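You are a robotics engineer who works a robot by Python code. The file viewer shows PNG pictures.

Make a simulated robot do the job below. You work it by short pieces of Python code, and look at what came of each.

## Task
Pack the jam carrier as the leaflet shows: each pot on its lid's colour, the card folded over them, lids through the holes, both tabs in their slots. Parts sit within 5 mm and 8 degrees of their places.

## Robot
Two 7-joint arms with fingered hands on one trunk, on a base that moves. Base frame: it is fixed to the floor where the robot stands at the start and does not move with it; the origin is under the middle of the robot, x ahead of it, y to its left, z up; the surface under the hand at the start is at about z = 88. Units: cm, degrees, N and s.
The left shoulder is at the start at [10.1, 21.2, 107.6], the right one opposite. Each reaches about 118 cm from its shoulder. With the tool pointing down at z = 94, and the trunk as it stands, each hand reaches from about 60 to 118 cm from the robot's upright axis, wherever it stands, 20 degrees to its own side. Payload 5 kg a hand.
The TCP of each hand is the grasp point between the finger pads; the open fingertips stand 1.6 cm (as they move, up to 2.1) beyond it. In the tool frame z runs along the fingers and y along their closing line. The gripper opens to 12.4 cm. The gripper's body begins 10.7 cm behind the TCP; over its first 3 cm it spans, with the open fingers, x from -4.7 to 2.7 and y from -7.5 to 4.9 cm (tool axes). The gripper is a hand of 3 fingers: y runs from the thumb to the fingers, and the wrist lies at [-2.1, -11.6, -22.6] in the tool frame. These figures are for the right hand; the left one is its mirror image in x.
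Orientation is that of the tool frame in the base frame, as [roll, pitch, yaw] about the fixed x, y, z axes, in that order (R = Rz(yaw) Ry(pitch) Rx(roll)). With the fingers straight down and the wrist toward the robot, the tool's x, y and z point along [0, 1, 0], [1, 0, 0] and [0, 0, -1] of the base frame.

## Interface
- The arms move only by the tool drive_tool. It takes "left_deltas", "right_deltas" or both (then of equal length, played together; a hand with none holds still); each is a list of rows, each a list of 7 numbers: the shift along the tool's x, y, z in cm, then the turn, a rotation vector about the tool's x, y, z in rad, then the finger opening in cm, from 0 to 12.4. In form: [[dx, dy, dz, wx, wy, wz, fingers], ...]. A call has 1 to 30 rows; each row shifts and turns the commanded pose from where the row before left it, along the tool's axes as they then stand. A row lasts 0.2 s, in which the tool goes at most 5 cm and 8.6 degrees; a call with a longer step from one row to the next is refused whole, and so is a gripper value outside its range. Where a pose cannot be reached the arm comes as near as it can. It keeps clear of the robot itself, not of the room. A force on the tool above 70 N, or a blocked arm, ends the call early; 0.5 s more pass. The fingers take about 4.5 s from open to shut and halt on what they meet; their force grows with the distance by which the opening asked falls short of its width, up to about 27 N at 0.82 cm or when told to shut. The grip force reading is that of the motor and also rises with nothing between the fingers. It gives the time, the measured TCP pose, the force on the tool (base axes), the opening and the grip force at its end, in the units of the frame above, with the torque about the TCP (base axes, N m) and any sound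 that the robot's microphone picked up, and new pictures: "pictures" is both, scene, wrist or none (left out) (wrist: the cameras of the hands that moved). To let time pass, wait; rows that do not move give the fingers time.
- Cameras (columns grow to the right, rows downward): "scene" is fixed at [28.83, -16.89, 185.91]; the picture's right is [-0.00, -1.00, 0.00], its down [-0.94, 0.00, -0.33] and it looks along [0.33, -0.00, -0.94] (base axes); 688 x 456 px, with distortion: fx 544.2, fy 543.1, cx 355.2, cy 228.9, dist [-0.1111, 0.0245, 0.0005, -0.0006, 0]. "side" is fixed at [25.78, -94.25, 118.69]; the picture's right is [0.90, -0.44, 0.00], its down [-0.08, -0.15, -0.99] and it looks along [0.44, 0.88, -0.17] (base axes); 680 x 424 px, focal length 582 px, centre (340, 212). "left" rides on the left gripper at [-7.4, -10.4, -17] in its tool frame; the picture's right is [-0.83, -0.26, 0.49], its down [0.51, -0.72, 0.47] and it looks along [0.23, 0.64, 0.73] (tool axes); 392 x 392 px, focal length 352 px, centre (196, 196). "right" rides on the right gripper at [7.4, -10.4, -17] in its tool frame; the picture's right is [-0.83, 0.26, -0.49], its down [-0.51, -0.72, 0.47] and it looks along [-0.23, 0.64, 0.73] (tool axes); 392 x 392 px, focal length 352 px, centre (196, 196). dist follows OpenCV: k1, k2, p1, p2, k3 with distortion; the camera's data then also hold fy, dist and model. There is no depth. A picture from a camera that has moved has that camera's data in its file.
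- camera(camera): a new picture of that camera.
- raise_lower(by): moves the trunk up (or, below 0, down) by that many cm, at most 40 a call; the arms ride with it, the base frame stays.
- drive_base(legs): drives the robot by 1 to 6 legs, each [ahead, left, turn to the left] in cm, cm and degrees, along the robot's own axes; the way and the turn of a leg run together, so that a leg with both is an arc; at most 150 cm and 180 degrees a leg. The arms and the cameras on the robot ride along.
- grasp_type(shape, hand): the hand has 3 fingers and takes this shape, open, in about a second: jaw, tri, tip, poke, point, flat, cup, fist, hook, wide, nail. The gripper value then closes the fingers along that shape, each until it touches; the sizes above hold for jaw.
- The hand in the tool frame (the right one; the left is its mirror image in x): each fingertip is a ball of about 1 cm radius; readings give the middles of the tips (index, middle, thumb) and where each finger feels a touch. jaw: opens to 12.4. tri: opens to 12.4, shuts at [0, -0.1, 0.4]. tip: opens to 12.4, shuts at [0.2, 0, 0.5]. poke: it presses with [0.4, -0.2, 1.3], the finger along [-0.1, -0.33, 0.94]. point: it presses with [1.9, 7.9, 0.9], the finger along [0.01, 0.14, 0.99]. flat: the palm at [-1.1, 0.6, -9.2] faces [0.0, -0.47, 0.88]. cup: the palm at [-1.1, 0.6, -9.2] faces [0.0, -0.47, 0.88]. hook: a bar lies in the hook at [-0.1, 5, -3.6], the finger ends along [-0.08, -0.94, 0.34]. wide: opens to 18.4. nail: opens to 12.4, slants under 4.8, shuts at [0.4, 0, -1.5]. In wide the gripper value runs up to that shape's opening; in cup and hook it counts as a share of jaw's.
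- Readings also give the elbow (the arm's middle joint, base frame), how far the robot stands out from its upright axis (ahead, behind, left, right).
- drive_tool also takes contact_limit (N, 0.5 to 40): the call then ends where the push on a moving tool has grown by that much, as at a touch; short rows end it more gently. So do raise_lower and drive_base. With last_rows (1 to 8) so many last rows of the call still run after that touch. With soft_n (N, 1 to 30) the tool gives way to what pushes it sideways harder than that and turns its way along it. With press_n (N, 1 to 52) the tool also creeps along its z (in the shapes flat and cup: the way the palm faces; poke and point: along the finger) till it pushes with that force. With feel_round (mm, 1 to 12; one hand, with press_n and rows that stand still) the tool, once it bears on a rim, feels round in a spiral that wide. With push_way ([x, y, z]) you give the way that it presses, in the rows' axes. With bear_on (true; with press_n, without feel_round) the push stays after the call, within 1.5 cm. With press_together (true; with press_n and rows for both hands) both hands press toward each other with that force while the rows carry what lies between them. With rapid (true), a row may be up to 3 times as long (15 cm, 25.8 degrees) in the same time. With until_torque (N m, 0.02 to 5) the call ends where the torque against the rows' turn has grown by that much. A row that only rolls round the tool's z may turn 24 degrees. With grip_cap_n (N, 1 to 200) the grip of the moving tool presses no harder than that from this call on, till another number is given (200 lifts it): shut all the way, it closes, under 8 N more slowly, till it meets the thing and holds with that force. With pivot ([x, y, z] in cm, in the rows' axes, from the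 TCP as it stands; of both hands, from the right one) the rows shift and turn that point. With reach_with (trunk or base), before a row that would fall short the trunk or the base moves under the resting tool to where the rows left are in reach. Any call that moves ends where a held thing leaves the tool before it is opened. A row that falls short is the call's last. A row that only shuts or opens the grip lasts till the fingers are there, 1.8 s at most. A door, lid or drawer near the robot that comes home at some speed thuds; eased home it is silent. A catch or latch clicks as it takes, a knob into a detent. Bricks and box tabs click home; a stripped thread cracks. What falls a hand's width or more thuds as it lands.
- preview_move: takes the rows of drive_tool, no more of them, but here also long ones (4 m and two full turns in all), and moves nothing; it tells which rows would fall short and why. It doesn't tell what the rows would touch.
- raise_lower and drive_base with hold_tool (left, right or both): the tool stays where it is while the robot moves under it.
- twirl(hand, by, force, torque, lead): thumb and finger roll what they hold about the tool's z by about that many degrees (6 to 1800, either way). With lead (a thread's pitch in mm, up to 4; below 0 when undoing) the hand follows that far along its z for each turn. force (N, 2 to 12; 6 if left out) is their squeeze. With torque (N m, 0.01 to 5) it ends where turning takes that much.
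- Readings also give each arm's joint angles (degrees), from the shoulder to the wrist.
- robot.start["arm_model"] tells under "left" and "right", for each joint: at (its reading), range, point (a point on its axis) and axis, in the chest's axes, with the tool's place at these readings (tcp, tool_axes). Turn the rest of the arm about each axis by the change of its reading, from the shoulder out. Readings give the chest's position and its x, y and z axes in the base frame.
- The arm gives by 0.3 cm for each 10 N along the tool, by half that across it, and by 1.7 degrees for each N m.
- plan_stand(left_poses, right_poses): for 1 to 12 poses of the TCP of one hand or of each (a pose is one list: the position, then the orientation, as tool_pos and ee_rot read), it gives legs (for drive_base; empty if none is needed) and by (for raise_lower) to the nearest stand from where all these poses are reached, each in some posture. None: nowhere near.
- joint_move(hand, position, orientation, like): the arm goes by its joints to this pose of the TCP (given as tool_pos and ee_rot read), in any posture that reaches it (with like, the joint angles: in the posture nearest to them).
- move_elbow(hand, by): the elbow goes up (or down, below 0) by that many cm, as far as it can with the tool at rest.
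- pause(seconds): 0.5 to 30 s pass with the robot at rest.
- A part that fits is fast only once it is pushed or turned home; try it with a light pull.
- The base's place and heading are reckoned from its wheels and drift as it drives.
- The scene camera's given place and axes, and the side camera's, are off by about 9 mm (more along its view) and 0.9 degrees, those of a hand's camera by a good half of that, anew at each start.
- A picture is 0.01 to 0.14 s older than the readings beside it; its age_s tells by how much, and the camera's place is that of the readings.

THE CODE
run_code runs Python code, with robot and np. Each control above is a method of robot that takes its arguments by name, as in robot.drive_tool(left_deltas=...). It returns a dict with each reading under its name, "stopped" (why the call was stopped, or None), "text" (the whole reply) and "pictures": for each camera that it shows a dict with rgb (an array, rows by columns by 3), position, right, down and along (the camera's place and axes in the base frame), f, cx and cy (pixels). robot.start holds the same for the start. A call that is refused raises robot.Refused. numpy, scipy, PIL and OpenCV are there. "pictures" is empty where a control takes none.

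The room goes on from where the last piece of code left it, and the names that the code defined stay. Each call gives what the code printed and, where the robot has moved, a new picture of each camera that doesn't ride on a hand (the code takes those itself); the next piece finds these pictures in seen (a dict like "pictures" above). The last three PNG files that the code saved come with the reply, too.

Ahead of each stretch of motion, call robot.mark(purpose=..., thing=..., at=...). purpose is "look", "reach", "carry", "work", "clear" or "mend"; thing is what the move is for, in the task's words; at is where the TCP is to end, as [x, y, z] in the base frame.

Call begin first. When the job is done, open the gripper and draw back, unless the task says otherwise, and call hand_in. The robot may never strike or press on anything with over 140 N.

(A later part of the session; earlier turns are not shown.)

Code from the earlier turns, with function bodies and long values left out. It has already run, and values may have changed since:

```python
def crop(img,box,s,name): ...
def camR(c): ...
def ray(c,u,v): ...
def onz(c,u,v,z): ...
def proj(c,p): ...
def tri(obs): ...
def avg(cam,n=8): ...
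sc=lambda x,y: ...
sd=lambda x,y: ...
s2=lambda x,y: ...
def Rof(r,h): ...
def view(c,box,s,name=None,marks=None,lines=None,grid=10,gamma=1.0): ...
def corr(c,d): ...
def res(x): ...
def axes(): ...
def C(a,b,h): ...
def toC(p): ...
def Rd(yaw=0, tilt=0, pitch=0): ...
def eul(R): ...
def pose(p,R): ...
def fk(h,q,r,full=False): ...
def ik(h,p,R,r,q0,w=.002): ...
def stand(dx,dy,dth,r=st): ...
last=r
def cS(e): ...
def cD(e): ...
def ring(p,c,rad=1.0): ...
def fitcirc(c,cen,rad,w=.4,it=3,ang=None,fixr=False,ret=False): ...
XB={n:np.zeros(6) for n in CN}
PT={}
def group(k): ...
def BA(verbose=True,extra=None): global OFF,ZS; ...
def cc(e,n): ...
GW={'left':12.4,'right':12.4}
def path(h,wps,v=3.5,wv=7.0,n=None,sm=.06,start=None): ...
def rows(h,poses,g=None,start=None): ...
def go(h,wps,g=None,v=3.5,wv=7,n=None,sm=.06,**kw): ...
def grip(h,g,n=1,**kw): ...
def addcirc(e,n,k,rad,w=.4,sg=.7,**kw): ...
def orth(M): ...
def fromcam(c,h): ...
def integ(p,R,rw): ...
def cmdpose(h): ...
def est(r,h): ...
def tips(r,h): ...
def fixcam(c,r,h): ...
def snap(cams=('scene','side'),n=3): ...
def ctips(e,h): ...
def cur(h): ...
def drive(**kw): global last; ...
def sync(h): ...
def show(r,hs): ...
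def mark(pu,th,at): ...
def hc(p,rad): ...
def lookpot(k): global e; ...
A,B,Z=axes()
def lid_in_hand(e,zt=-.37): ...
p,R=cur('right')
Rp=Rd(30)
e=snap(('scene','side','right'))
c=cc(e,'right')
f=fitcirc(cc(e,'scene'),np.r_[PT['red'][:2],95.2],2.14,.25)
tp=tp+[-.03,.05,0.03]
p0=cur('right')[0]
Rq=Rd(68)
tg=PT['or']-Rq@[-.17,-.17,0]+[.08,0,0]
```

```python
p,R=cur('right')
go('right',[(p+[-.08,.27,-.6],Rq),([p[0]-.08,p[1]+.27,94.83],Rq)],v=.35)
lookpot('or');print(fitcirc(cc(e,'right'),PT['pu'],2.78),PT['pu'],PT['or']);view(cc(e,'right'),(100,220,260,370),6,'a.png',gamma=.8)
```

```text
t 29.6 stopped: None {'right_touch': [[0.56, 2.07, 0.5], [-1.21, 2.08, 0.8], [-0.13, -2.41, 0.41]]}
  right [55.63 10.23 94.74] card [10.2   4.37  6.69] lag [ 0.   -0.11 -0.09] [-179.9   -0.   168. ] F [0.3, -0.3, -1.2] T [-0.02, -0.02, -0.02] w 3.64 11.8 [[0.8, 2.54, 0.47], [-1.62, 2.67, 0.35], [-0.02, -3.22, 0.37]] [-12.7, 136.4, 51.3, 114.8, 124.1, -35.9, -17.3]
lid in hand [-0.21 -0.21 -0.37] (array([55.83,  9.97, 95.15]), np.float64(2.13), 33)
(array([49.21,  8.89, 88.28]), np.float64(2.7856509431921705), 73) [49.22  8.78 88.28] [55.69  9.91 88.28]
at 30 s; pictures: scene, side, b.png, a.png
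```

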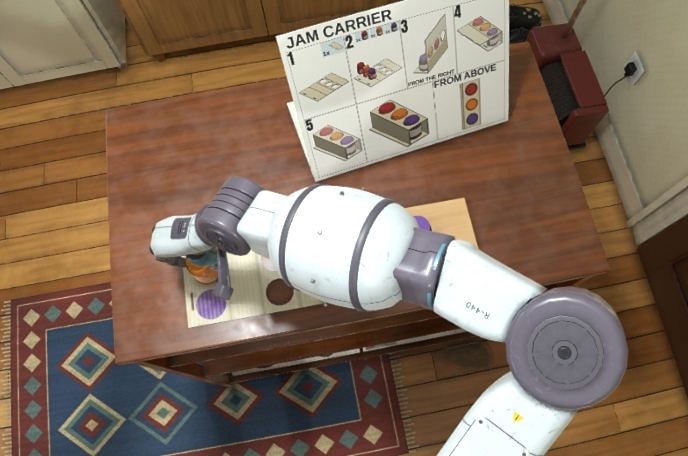

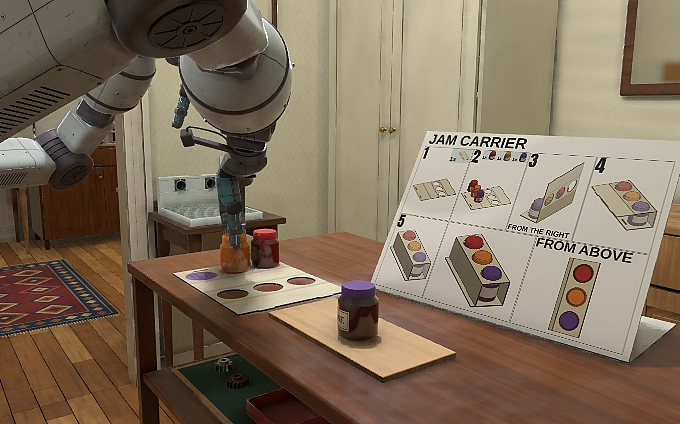

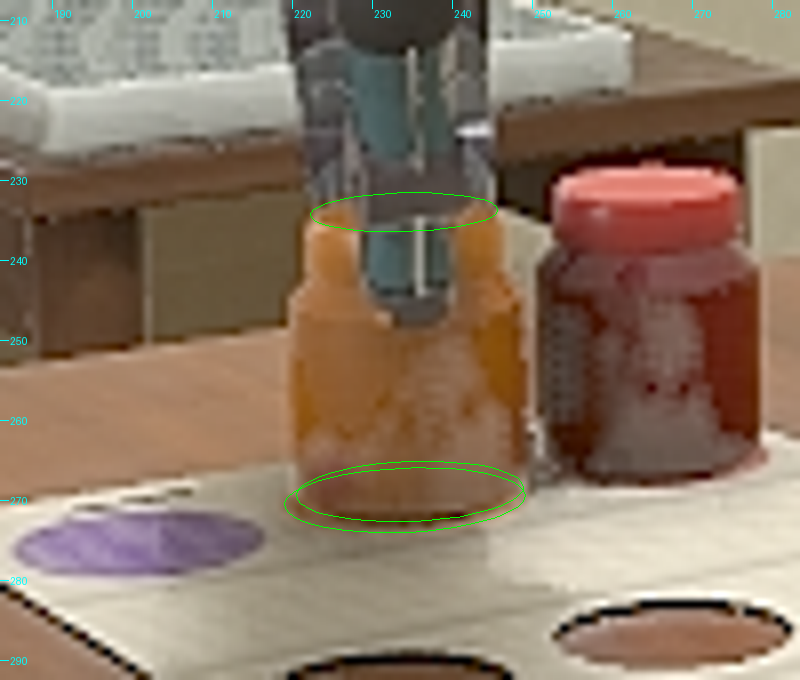

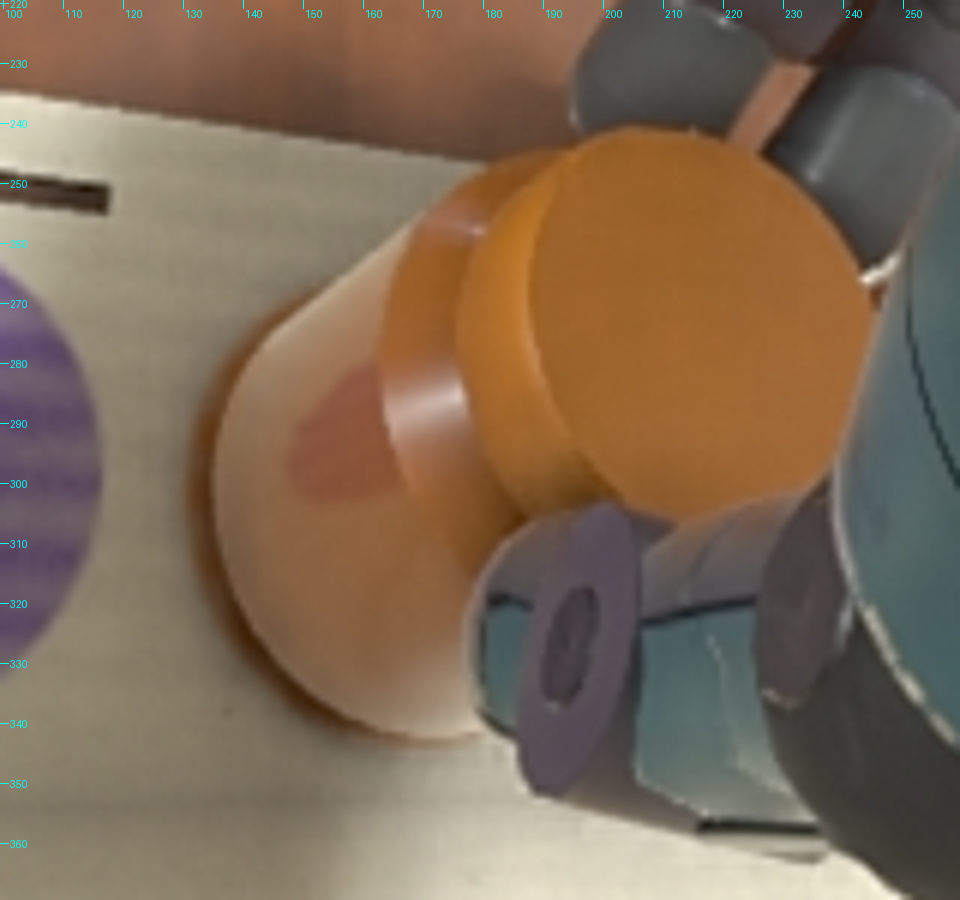

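```python
p,R=cur('right');d=R.T@np.array([-.13,.03,-.02])
drive(right_deltas=[[*map(float,d),0,0,0,0],[0,0,.06,0,0,0,0]])
mark('clear','orange pot',p+[0,0,5]);grip('right',5.8)
Rp=Rd(40);tp=PT['lp']+Rp@[.2,.15,0]+[-.03,.05,-.34]
mark('reach','purple pot',tp)
p,R=cur('right')
go('right',[(p+[0,0,6],R),(tp+[0,0,6],Rp),(tp+[0,0,2.2],Rp)],v=3.4,sm=.035)
e=snap(('scene','side','right'));c=cc(e,'right');f=fitcirc(c,PT['lp'],2.14,.25);print(f,PT['lp'])
for k in('red','or'): print(fitcirc(cc(e,'scene'),np.r_[PT[k][:2],95.2],2.14,.25),PT[k])
assert np.linalg.norm(f[0]-PT['lp'])<.25
go('right',[(tp,Rp)],v=1.2);grip('right',0,grip_cap_n=12)
assert 3.4<last['right_width']<4.3
p0=cur('right')[0];Rq=Rd(66)
tg=PT['pu']-Rq@[-.19,-.19,0]+[0,.22,0];tg[2]=p0[2]-.42
mark('carry','purple pot',tg)
go('right',[(p0+[0,0,4.5],Rp),(tg+[-1,-8,4.5],Rq),(tg+[-.3,0,3.5],Rq),(tg+[0,0,.8],Rq)],v=3.0,sm=.04)
lookpot('pu')
```

```text
resync right [-0.04  0.01 -0.06]
t 30.4 stopped: None {'right_touch': [[0.56, 1.88, 0.44], [-1.2, 1.97, 0.8], [-0.06, -2.48, 0.38]]}
  right [55.44 10.21 94.72] card [10.01  4.36  6.67] lag [-0.01 -0.17  0.03] [-179.9   -0.1  168. ] F [0.2, 0.2, -0.6] T [-0.04, -0.02, -0.03] w 3.63 11.8 [[0.8, 2.54, 0.47], [-1.62, 2.67, 0.35], [-0.12, -3.22, 0.34]] [-12.6, 136.3, 51.2, 115.1, 124.0, -35.8, -17.0]
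  resync right [0.05 0.07 0.  ]
t 31.8 stopped: None {'left_mean force': [0.09, 0.02, -0.05], 'right_mean force': [-0.25, 0.18, -0.37]}
  right [55.44 10.21 94.72] card [10.    4.36  6.67] lag [-0.06 -0.25  0.03] [-179.9   -0.1  168. ] F [-0.5, 0.5, 0.2] T [-0.01, 0.01, 0.04] w 5.61 0.1 [[0.8, 3.76, 0.47], [-1.61, 3.78, 0.46], [-0.08, -4.05, 0.44]] [-12.6, 136.3, 51.2, 115.1, 124.0, -35.8, -17.0]
  resync right [-0.07 -0.02  0.03]
t 36.3 stopped: None {}
  right [ 61.04 -28.54  97.33] card [ 8.75 43.5   9.28] lag [-0.02  0.02 -0.16] [-180.     0.1  139.9] F [-0.6, 0.9, 0.0] T [0.04, 0.02, 0.03] w 5.61 0.0 [[0.8, 3.76, 0.47], [-1.61, 3.78, 0.46], [-0.08, -4.05, 0.44]] [8.4, 97.6, 38.3, 107.8, 111.2, -62.0, -19.7]
(array([ 61.1 , -28.76,  95.59]), np.float64(2.104828833007728), 55) [ 61.21 -28.84  95.59]
(array([62.03, 10.97, 95.2 ]), np.float64(2.1322678259069465), 55) [62.18 11.08 88.28]
(array([55.6 ,  9.89, 95.2 ]), np.float64(2.1507063929194157), 57) [55.69  9.91 88.28]
  resync right [-0.   -0.02 -0.06]
t 37.5 stopped: None {}
  right [ 61.12 -28.56  95.03] card [ 8.83 43.53  6.98] lag [-0.01  0.   -0.16] [180.    0.1 139.9] F [0.5, 0.3, 0.1] T [0.0, -0.02, 0.05] w 5.61 0.1 [[0.8, 3.76, 0.47], [-1.61, 3.78, 0.46], [-0.08, -4.05, 0.44]] [7.3, 96.9, 37.1, 108.4, 110.1, -60.0, -20.1]
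t 39.1 stopped: None {'left_mean force': [0.03, 0.12, 0.03], 'right_mean force': [0.25, 0.32, 0.06], 'right_touch': [[0.53, 1.88, 0.52], [-1.0, 2.26, 1.51], [-0.08, -2.45, 0.33]]}
  right [ 61.1 -28.5  95.1] card [ 8.82 43.46  7.05] lag [-0.03  0.07 -0.09] [179.9   0.1 140. ] F [0.8, 0.4, 0.2] T [0.02, -0.04, 0.05] w 3.64 8.8 [[0.78, 2.53, 0.52], [-1.53, 2.59, 0.46], [0.01, -3.31, 0.45]] [7.3, 96.9, 37.2, 108.5, 110.1, -60.0, -20.1]
  resync right [ 0.07 -0.01  0.  ]
t 43.7 stopped: None {'right_touch': [[0.58, 1.85, 0.52], [-1.06, 2.05, 0.97], [-0.18, -2.48, 0.46]]}
  right [49.12  9.21 95.68] card [3.61 4.25 7.63] lag [-0.03 -0.02  0.1 ] [-180.     0.2  165.9] F [-0.1, 0.6, -1.9] T [-0.01, -0.02, 0.01] w 3.52 11.2 [[0.9, 2.46, 0.38], [-1.65, 2.57, 0.54], [0.01, -3.27, 0.3]] [-5.3, 134.3, 47.4, 124.9, 118.4, -32.8, -6.1]
lid in hand [-0.14 -0.27 -0.37] (array([49.21,  8.92, 96.08]), np.float64(2.13), 27)
at 44 s; pictures: scene, side, a.png, b.png
```

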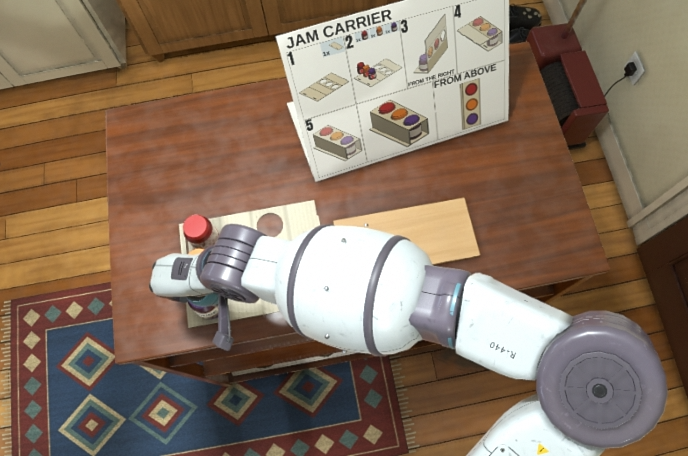

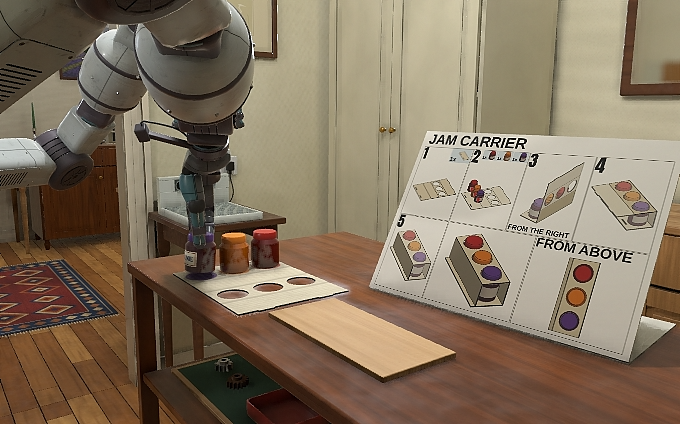

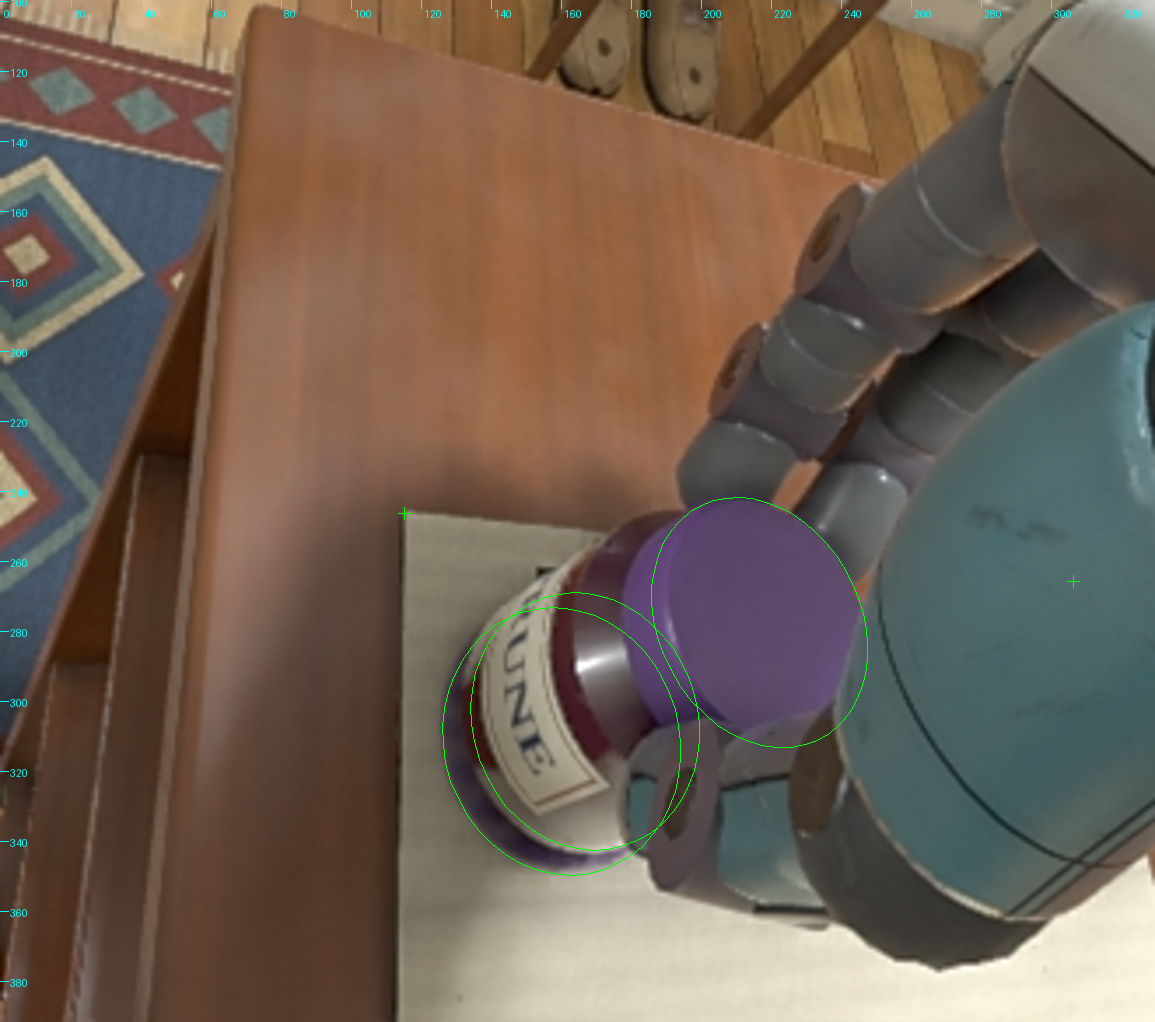

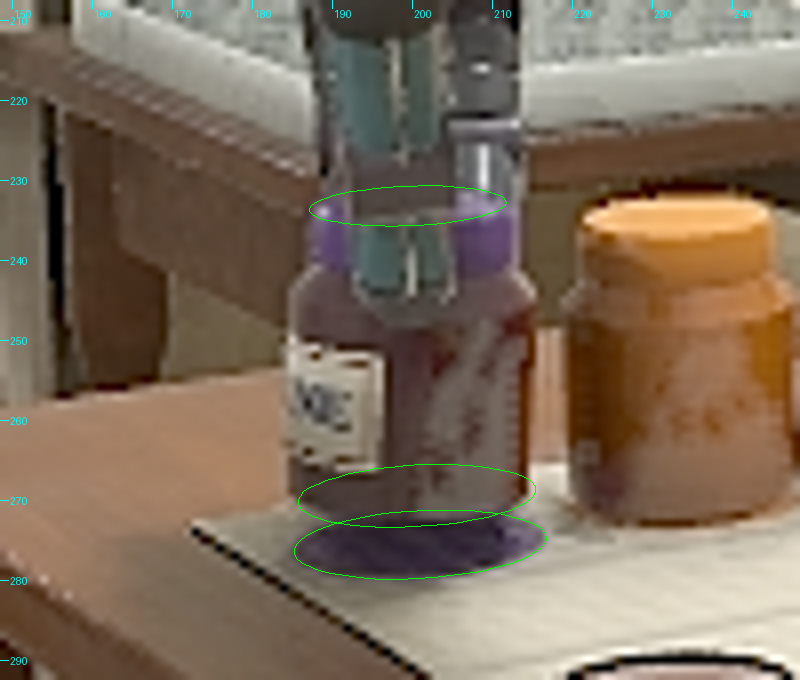

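```python
p,R=cur('right')
go('right',[(p+[.13,-.05,-.5],Rq),([p[0]+.13,p[1]-.05,94.62],Rq)],v=.35)
lookpot('pu');view(cc(e,'right'),(100,220,260,370),6,'a.png',gamma=.8)
```

```text
t 45.0 stopped: None {'right_touch': [[0.65, 1.79, 0.51], [-0.99, 2.04, 1.32], [-0.1, -2.51, 0.36]]}
  right [49.28  9.19 94.8 ] card [3.76 4.29 6.75] lag [0.   0.02 0.18] [179.7   0.2 166. ] F [-1.1, 2.0, 2.1] T [0.04, -0.05, 0.01] w 3.51 12.1 [[0.9, 2.46, 0.38], [-1.65, 2.57, 0.54], [0.0, -3.32, 0.3]] [-5.9, 134.4, 46.8, 125.1, 117.3, -31.6, -5.8]
lid in hand [-0.35 -0.19 -0.37] (array([49.58,  8.94, 95.18]), np.float64(2.13), 28)
at 45 s; pictures: scene, side, b.png, a.png
```

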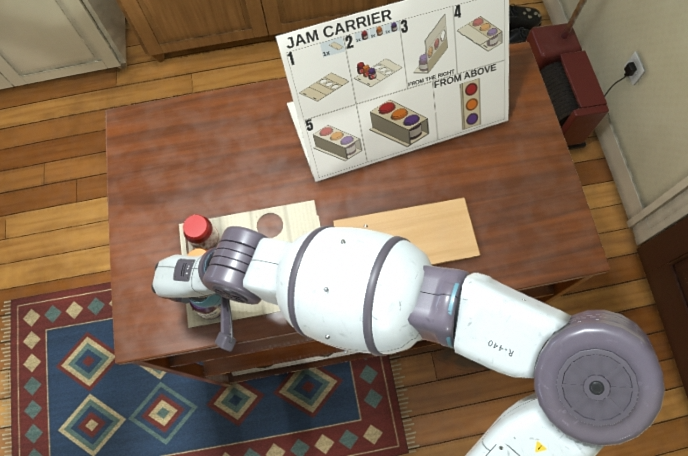

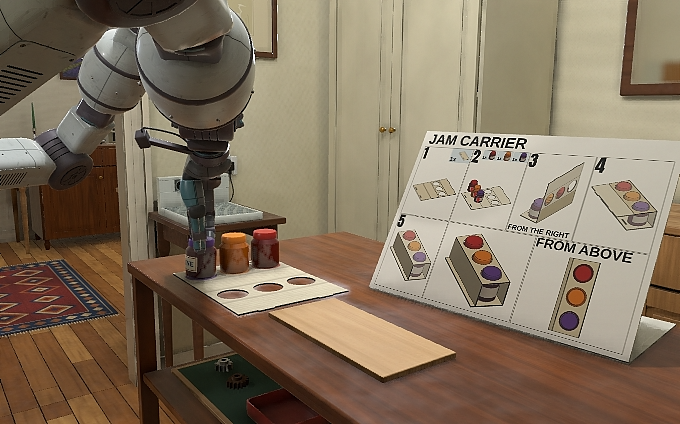

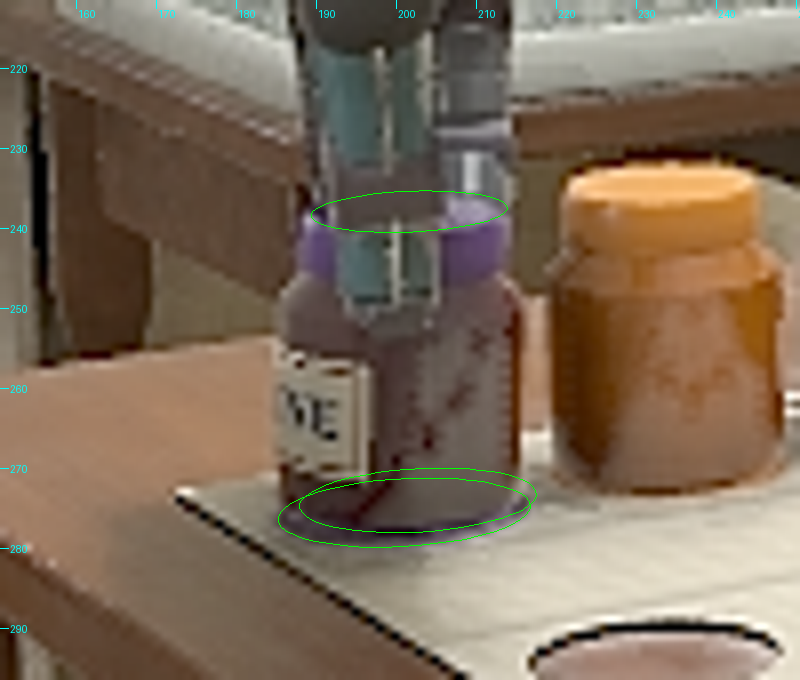

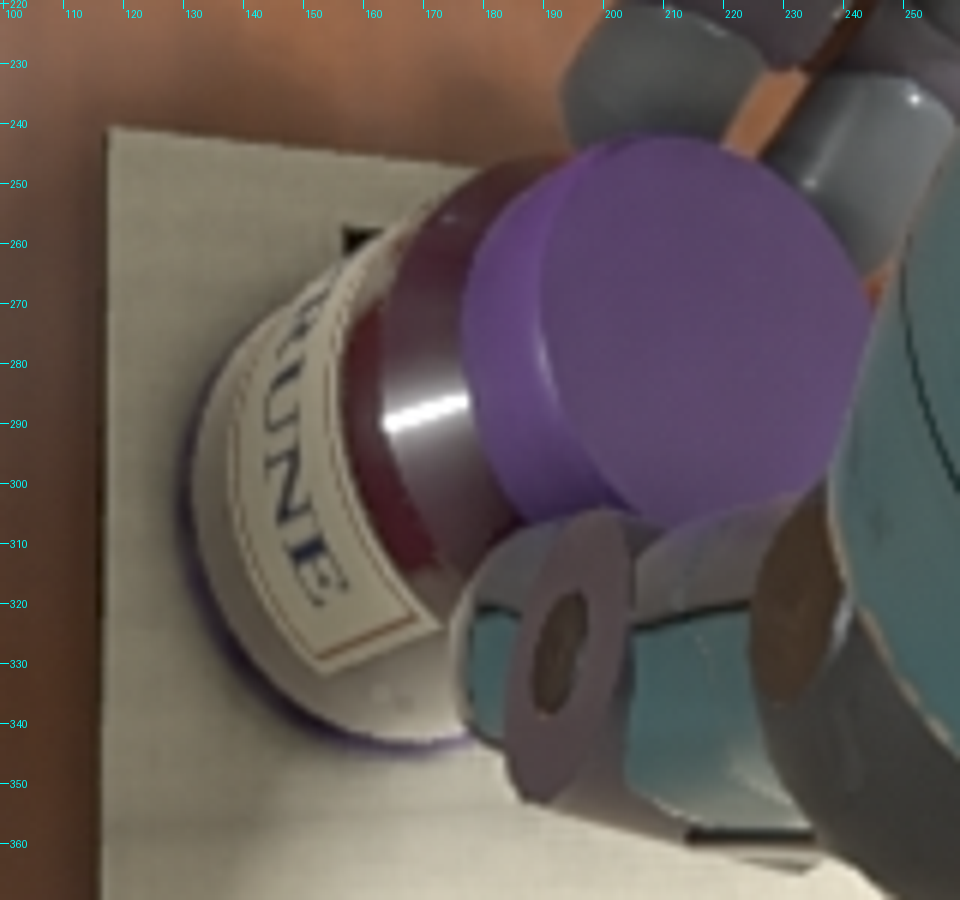

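```python
p,R=cur('right');mark('clear','purple pot',C(10.2,34,9));grip('right',5.8)
rw=rows('right',path('right',[(p+[0,0,6],R),(C(7,18,13),Rd(40,20)),(C(10.2,34,9),Rd(0,55))],v=3.2,sm=.04),[5.8]*6+[4.6])
print(robot.preview_move(right_deltas=rw)['text'])
drive(right_deltas=rw)
e=snap(('scene','side','right'))
for k in('red','or','pu'): f=fitcirc(cc(e,'scene'),np.r_[PT[k][:2],95.2],2.14,.25);print(f,toC(f[0]),toC(PT[k]))
for k in('h1','h2','h3'): f=fitcirc(cc(e,'scene'),PT[k],2.55,.25);print(f,toC(f[0]))
mark('reach','card, strip between two holes',C(13.5,17.46,.4))
last=robot.grasp_type(shape='nail',hand='left');GW['left']=12.4;sync('left');show(last,['left'])
Rl=Rd(0,0);tl=C(13.5,17.46,3.5)+Rl@[.4,0,0]
lw=rows('left',path('left',[(C(13.5,15.5,13),Rl),(tl,Rl)],v=3.2,sm=.06),2.6)
pv=robot.preview_move(left_deltas=lw)['text'];print(pv)
view(cc(e,'right'),(0,0,392,392),2.5,'a.png',grid=20)
```

```text
t 47.4 stopped: None {'left_mean force': [0.01, -0.05, 0.04], 'right_mean force': [-0.26, 0.08, -0.37]}
  right [49.25  9.18 94.83] card [3.72 4.3  6.78] lag [-0.04  0.01  0.21] [179.9   0.2 165.9] F [-0.8, 0.1, -0.5] T [0.01, 0.01, -0.03] w 5.74 0.0 [[0.92, 3.83, 0.41], [-1.59, 3.95, 0.46], [0.01, -3.98, 0.43]] [-5.8, 134.5, 46.8, 125.1, 117.4, -31.8, -5.8]
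every row is in reach
right fingertips at the last pose, as now bent (base frame): [[64.3, -17.4, 97.6], [64.7, -18.8, 95.5], [56.7, -19.3, 96.9]]
  resync right [-0.02  0.03  0.07]
t 51.5 stopped: None {}
  right [ 60.72 -19.05  97.07] card [10.1  34.1   9.02] lag [-0.06 -0.15 -0.04] [179.9 -54.9  99.9] F [-0.3, -0.4, -1.2] T [0.01, 0.0, 0.0] w 4.65 0.1 [[0.87, 3.29, 0.49], [-1.68, 3.24, 0.36], [0.04, -3.44, 0.4]] [3.4, 89.1, 34.8, 112.3, 128.3, -38.0, 22.7]
(array([62.03, 10.96, 95.2 ]), np.float64(2.131532678224621), 51) [16.62  4.77  7.15] [16.79  4.68  0.23]
(array([55.6 ,  9.89, 95.2 ]), np.float64(2.1526080097789104), 55) [10.11  4.7   7.15] [10.19  4.7   0.23]
(array([49.28,  8.78, 95.2 ]), np.float64(2.1422890095085108), 56) [3.69 4.7  7.15] [3.62 4.68 0.23]
(array([64.44, -1.46, 88.28]), np.float64(2.5492153706910052), 70) [16.83 17.42  0.23]
(array([57.95, -2.6 , 88.28]), np.float64(2.5706668832116977), 65) [10.24 17.41  0.23]
(array([51.37, -3.9 , 88.28]), np.float64(2.4984127545375525), 33) [ 3.53 17.54  0.23]
  resync left [0.08 0.02 0.  ]
t 52.4 stopped: None {}
  left [ 58.21  37.12 115.09] card [ 17.43 -21.65  27.04] lag [-0.08 -0.05 -0.02] [180.    0.   99.9] F [-0.2, 0.3, -0.1] T [0.01, -0.02, 0.02] w 11.62 0.0 [[-0.11, 6.95, 0.27], [1.29, -0.37, -5.52], [-0.06, -7.17, 0.18]] [120.0, 38.4, -39.8, 106.8, 61.1, -115.2, 46.8]
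every row is in reach
left fingertips at the last pose, as now bent (base frame): [[68.1, -0.5, 91.2], [60.5, -0.5, 97.2], [54.0, -2.9, 91.3]]
at 53 s; pictures: scene, side, a.png
```

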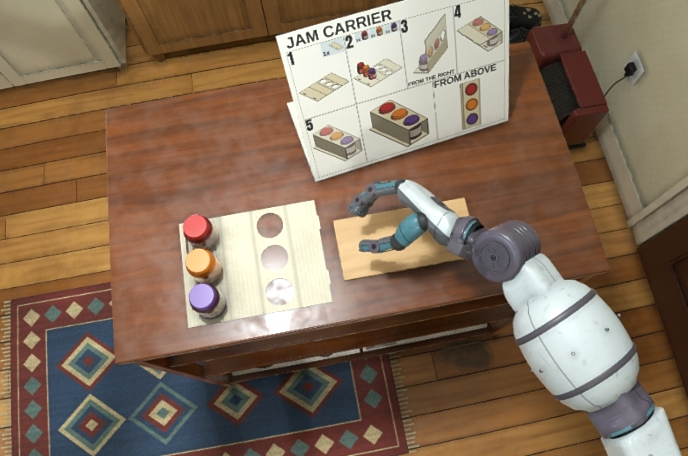

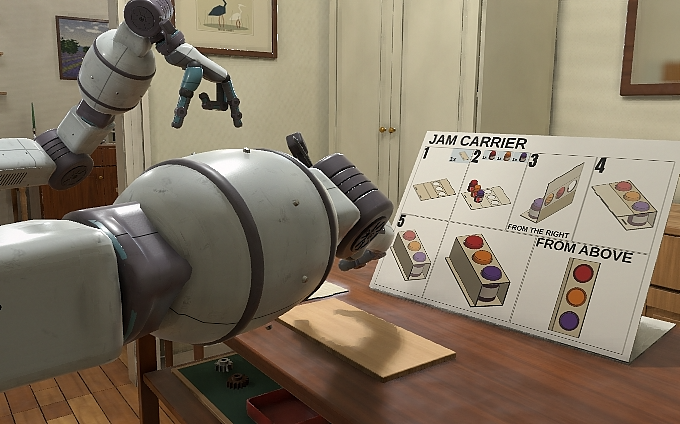

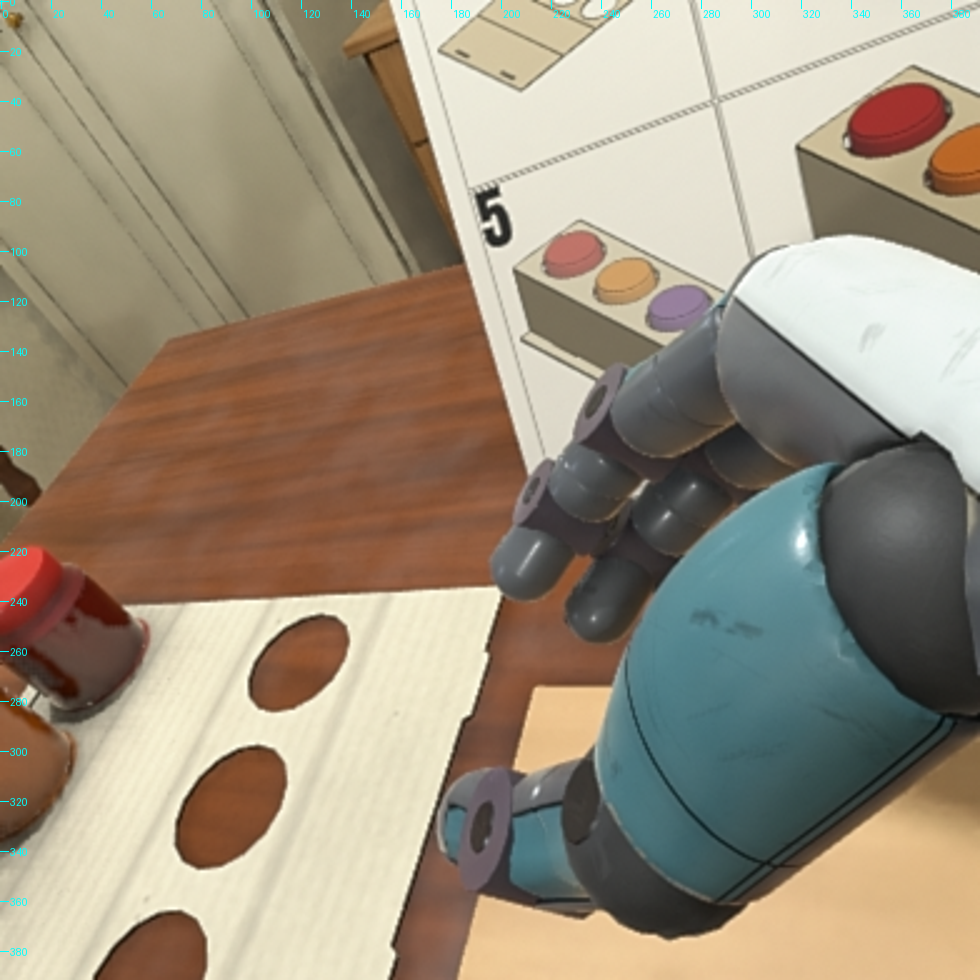

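```python
r=drive(left_deltas=lw)
e=snap(('scene','side','right','left'));T=ctips(e,'left');print([toC(t) for t in T])
L=[hc(PT[k],2.55) for k in('h1','h2','h3')]
view(cc(e,'left'),(0,0,392,392),2.8,'a.png',T,L,grid=20,gamma=.8)
view(cc(e,'right'),(0,150,220,392),4.5,'b.png',T,L,grid=20,gamma=.8)
```

```text
t 59.3 stopped: None {}
  left [61.   -1.71 91.48] card [13.4  17.07  3.43] lag [-0.1  -0.02 -0.07] [-180.     0.1   99.9] F [-0.4, -0.1, 0.4] T [-0.01, 0.0, 0.02] w 2.63 0.1 [[-0.52, 2.37, -1.41], [1.26, -0.46, -5.62], [-0.31, -2.37, -1.59]] [127.6, 11.1, -83.1, 104.1, 55.4, -97.2, 88.6]
[array([15.77, 17.56,  4.85]), array([12.95, 15.77,  9.06]), array([11.03, 17.34,  5.03])]
at 59 s; pictures: scene, side, a.png, b.png
```

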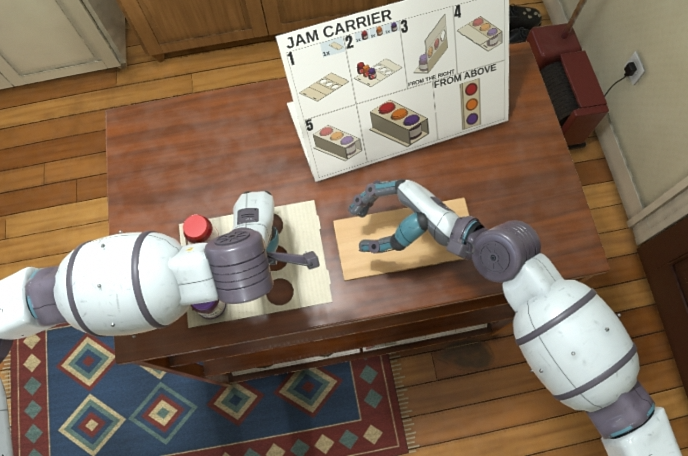

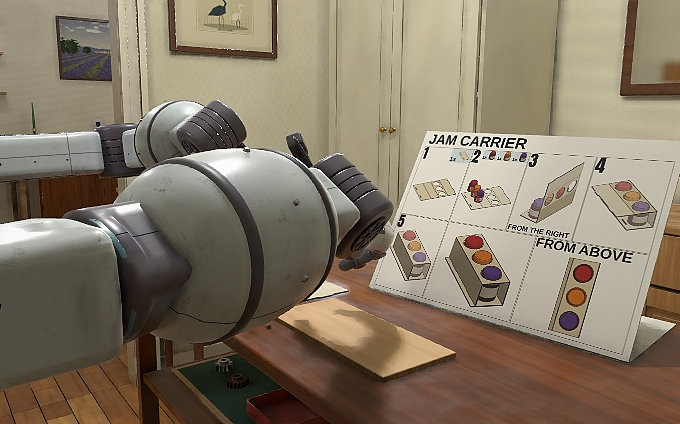

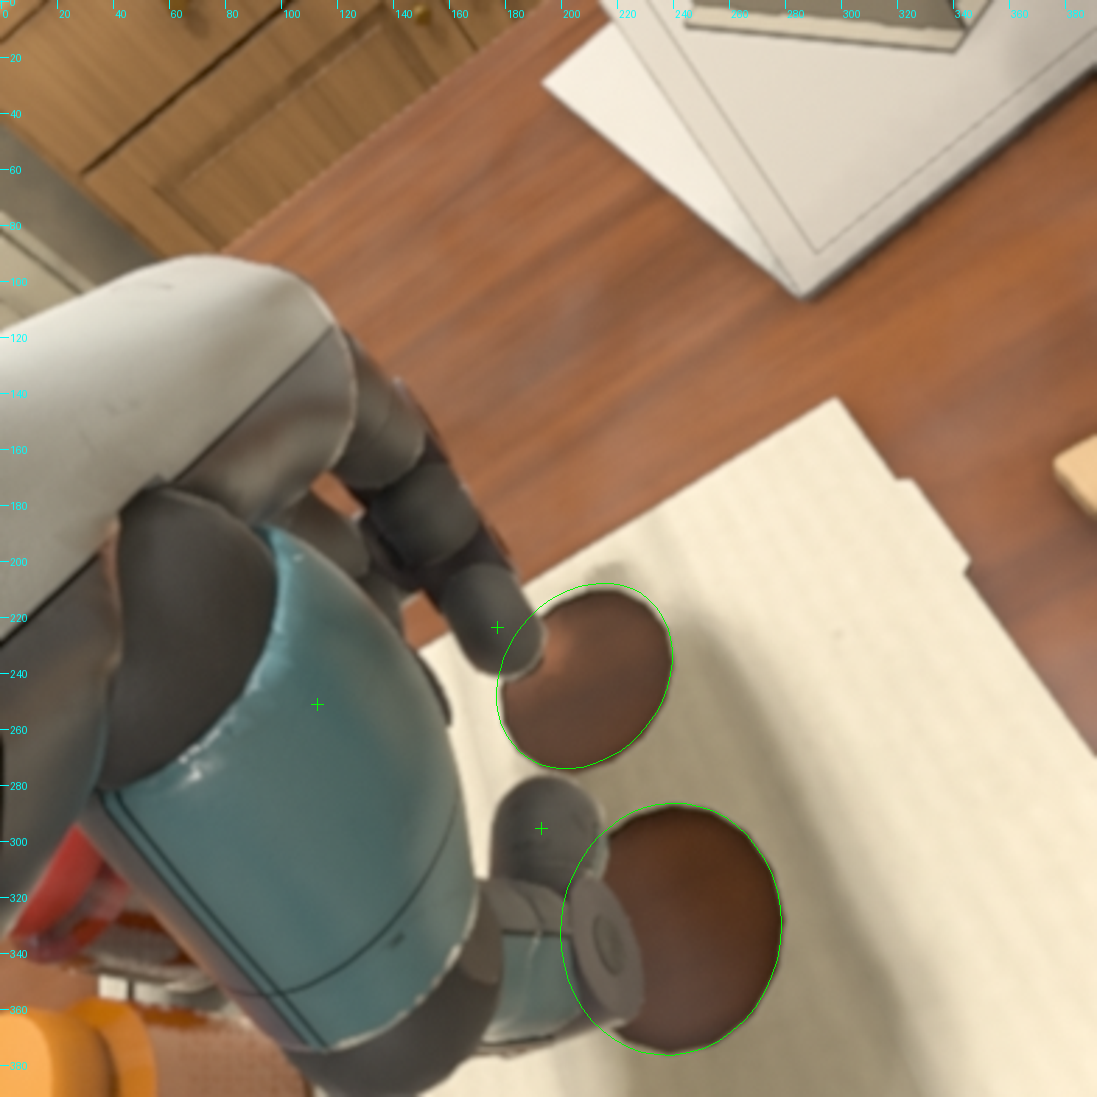

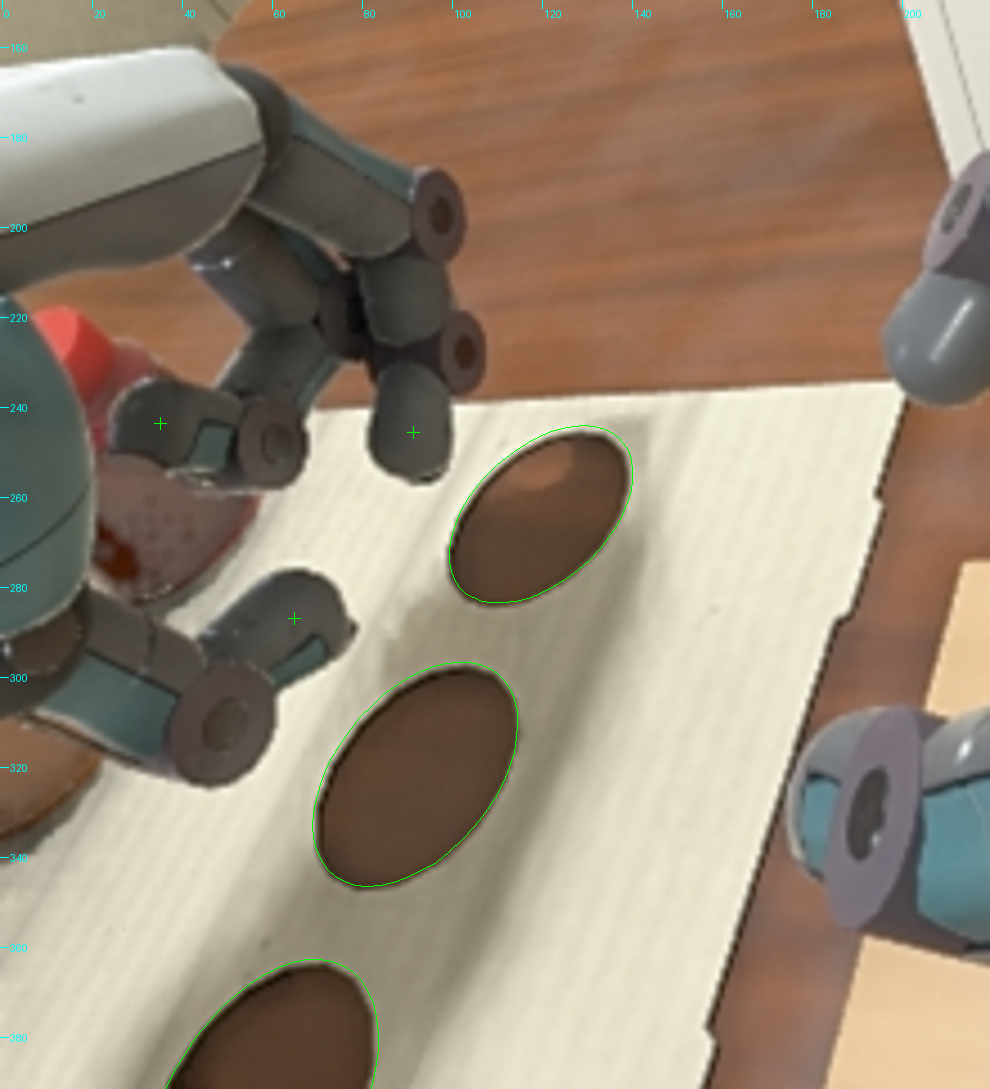

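```python
def onplane(c,u,v,p0,n):
    o,d=ray(c,u,v);return o+d*((p0-o)@n)/(d@n)
c=cc(e,'right');p,R=e['left']['tool']
for uv,b_ in(((78.3,289.3),17.34),((48.8,310.3),17.34+1.1),((95,255.5),17.56)):
    q=onplane(c,*uv,C(0,b_,0),B);print(toC(q),R.T@(q-p))
c=corr(avg('right',10),XB['right'])
view(c,(20,210,130,330),9,'a.png',grid=10,gamma=.6)
view(c,(140,225,215,392),6,'b.png',grid=10,gamma=.8)
```

```text
[11.67 17.34  3.52] [-0.31 -1.73 -0.08]
[ 8.22 18.44  6.15] [-1.42 -5.18 -2.72]
[15.28 17.56  3.85] [-0.52  1.88 -0.42]
at 59 s; pictures: a.png, b.png
```

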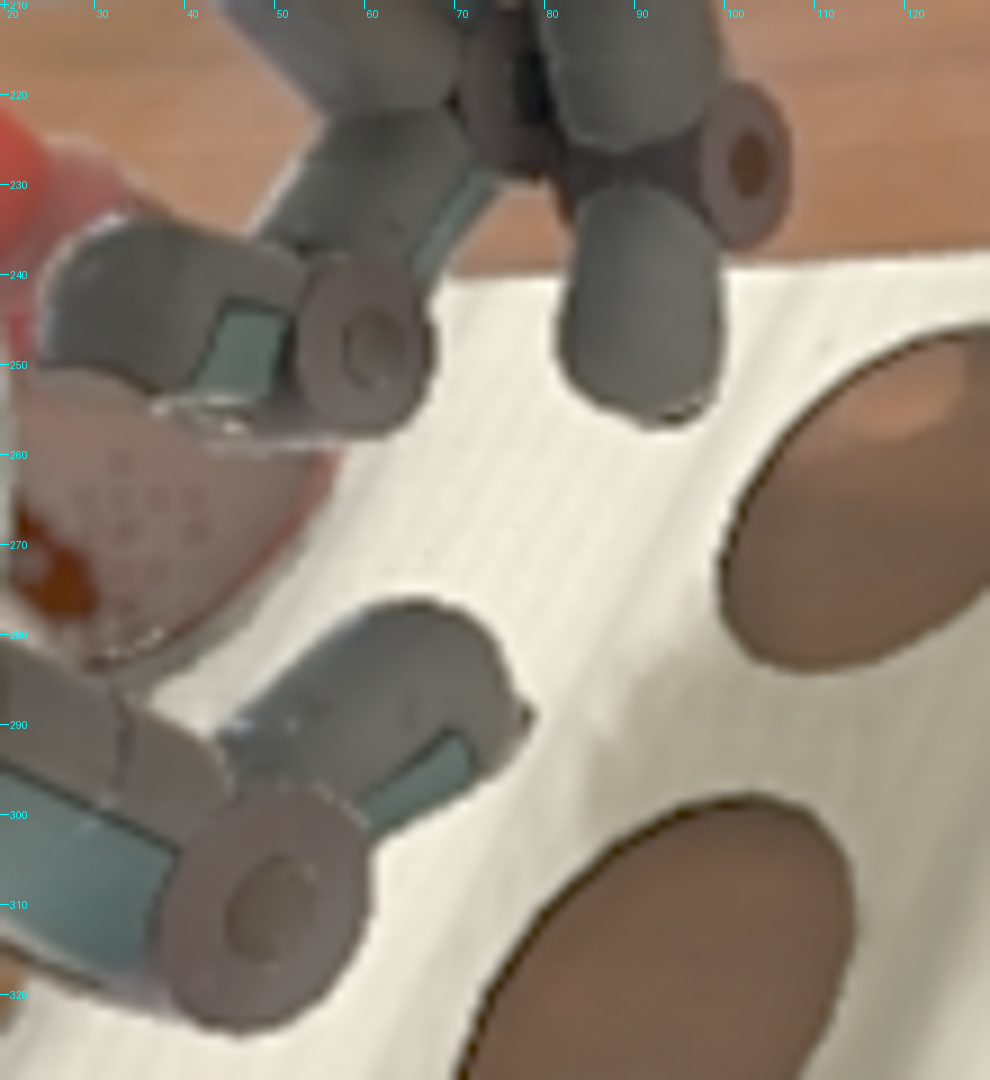

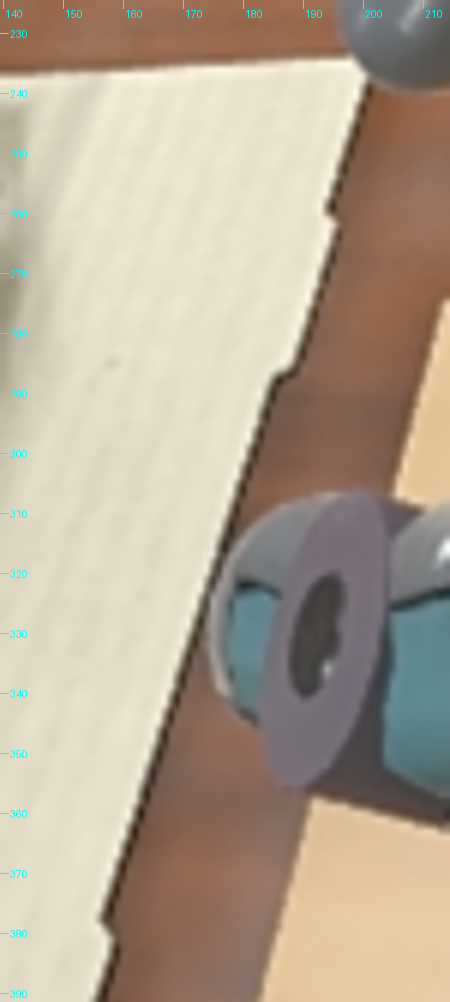

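```python
p,R=cur('left');q=toC(p)
go('left',[(C(13.52,17.04,.5),Rl)],v=1.2)
grip('left',2.6,n=3,press_n=3)
grip('left',0,n=2,press_n=3,grip_cap_n=5)
e=snap(('scene','right','left'));T=ctips(e,'left');print([toC(t) for t in T])
view(cc(e,'left'),(120,150,330,360),5,'a.png',T,L,grid=20,gamma=.7)
view(cc(e,'right'),(40,220,180,360),7,'b.png',T,L,grid=20,gamma=.7)
```

```text
t 60.6 stopped: None {}
  left [60.91 -1.61 88.66] card [13.33 16.95  0.61] lag [-0.21  0.05  0.11] [179.9   0.   99.9] F [0.1, 0.1, -0.4] T [0.0, -0.02, -0.01] w 2.63 0.1 [[-0.52, 2.37, -1.41], [1.26, -0.46, -5.62], [-0.31, -2.37, -1.59]] [126.2, 11.4, -85.0, 104.7, 53.6, -95.9, 89.7]
  resync left [ 0.07  0.02 -0.15]
t 61.5 stopped: None {'left_mean force': [0.16, -0.07, 0.24], 'right_mean force': [0.02, -0.04, 0.21]}
  left [60.9  -1.6  88.24] card [13.32 16.95  0.19] lag [-0.07 -0.02  0.15] [180.    0.1  99.9] F [0.2, -0.7, -1.1] T [-0.02, 0.0, -0.01] w 2.63 0.0 [[-0.52, 2.37, -1.41], [1.26, -0.46, -5.62], [-0.31, -2.37, -1.59]] [125.9, 11.4, -85.2, 104.7, 53.3, -95.7, 89.8]
  resync left [ 0.07 -0.   -0.12]
t 63.5 stopped: None {'left_mean force': [0.05, -0.05, -0.37], 'right_mean force': [-0.19, 0.13, 0.22]}
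  left [60.94 -1.61 88.02] card [13.35 16.96 -0.03] lag [-0.07  0.    0.12] [179.9   0.1  99.8] F [-0.5, -0.3, 0.4] T [-0.01, 0.01, 0.02] w 0.0 3.0 [[-0.7, 0.6, -1.5], [1.28, -0.46, -6.01], [-0.2, -1.0, -1.69]] [125.7, 11.4, -85.3, 104.7, 53.0, -95.6, 89.8]
[array([13.95, 17.65,  1.42]), array([12.89, 15.67,  5.93]), array([12.35, 17.15,  1.61])]
at 63 s; pictures: scene, side, a.png, b.png
```

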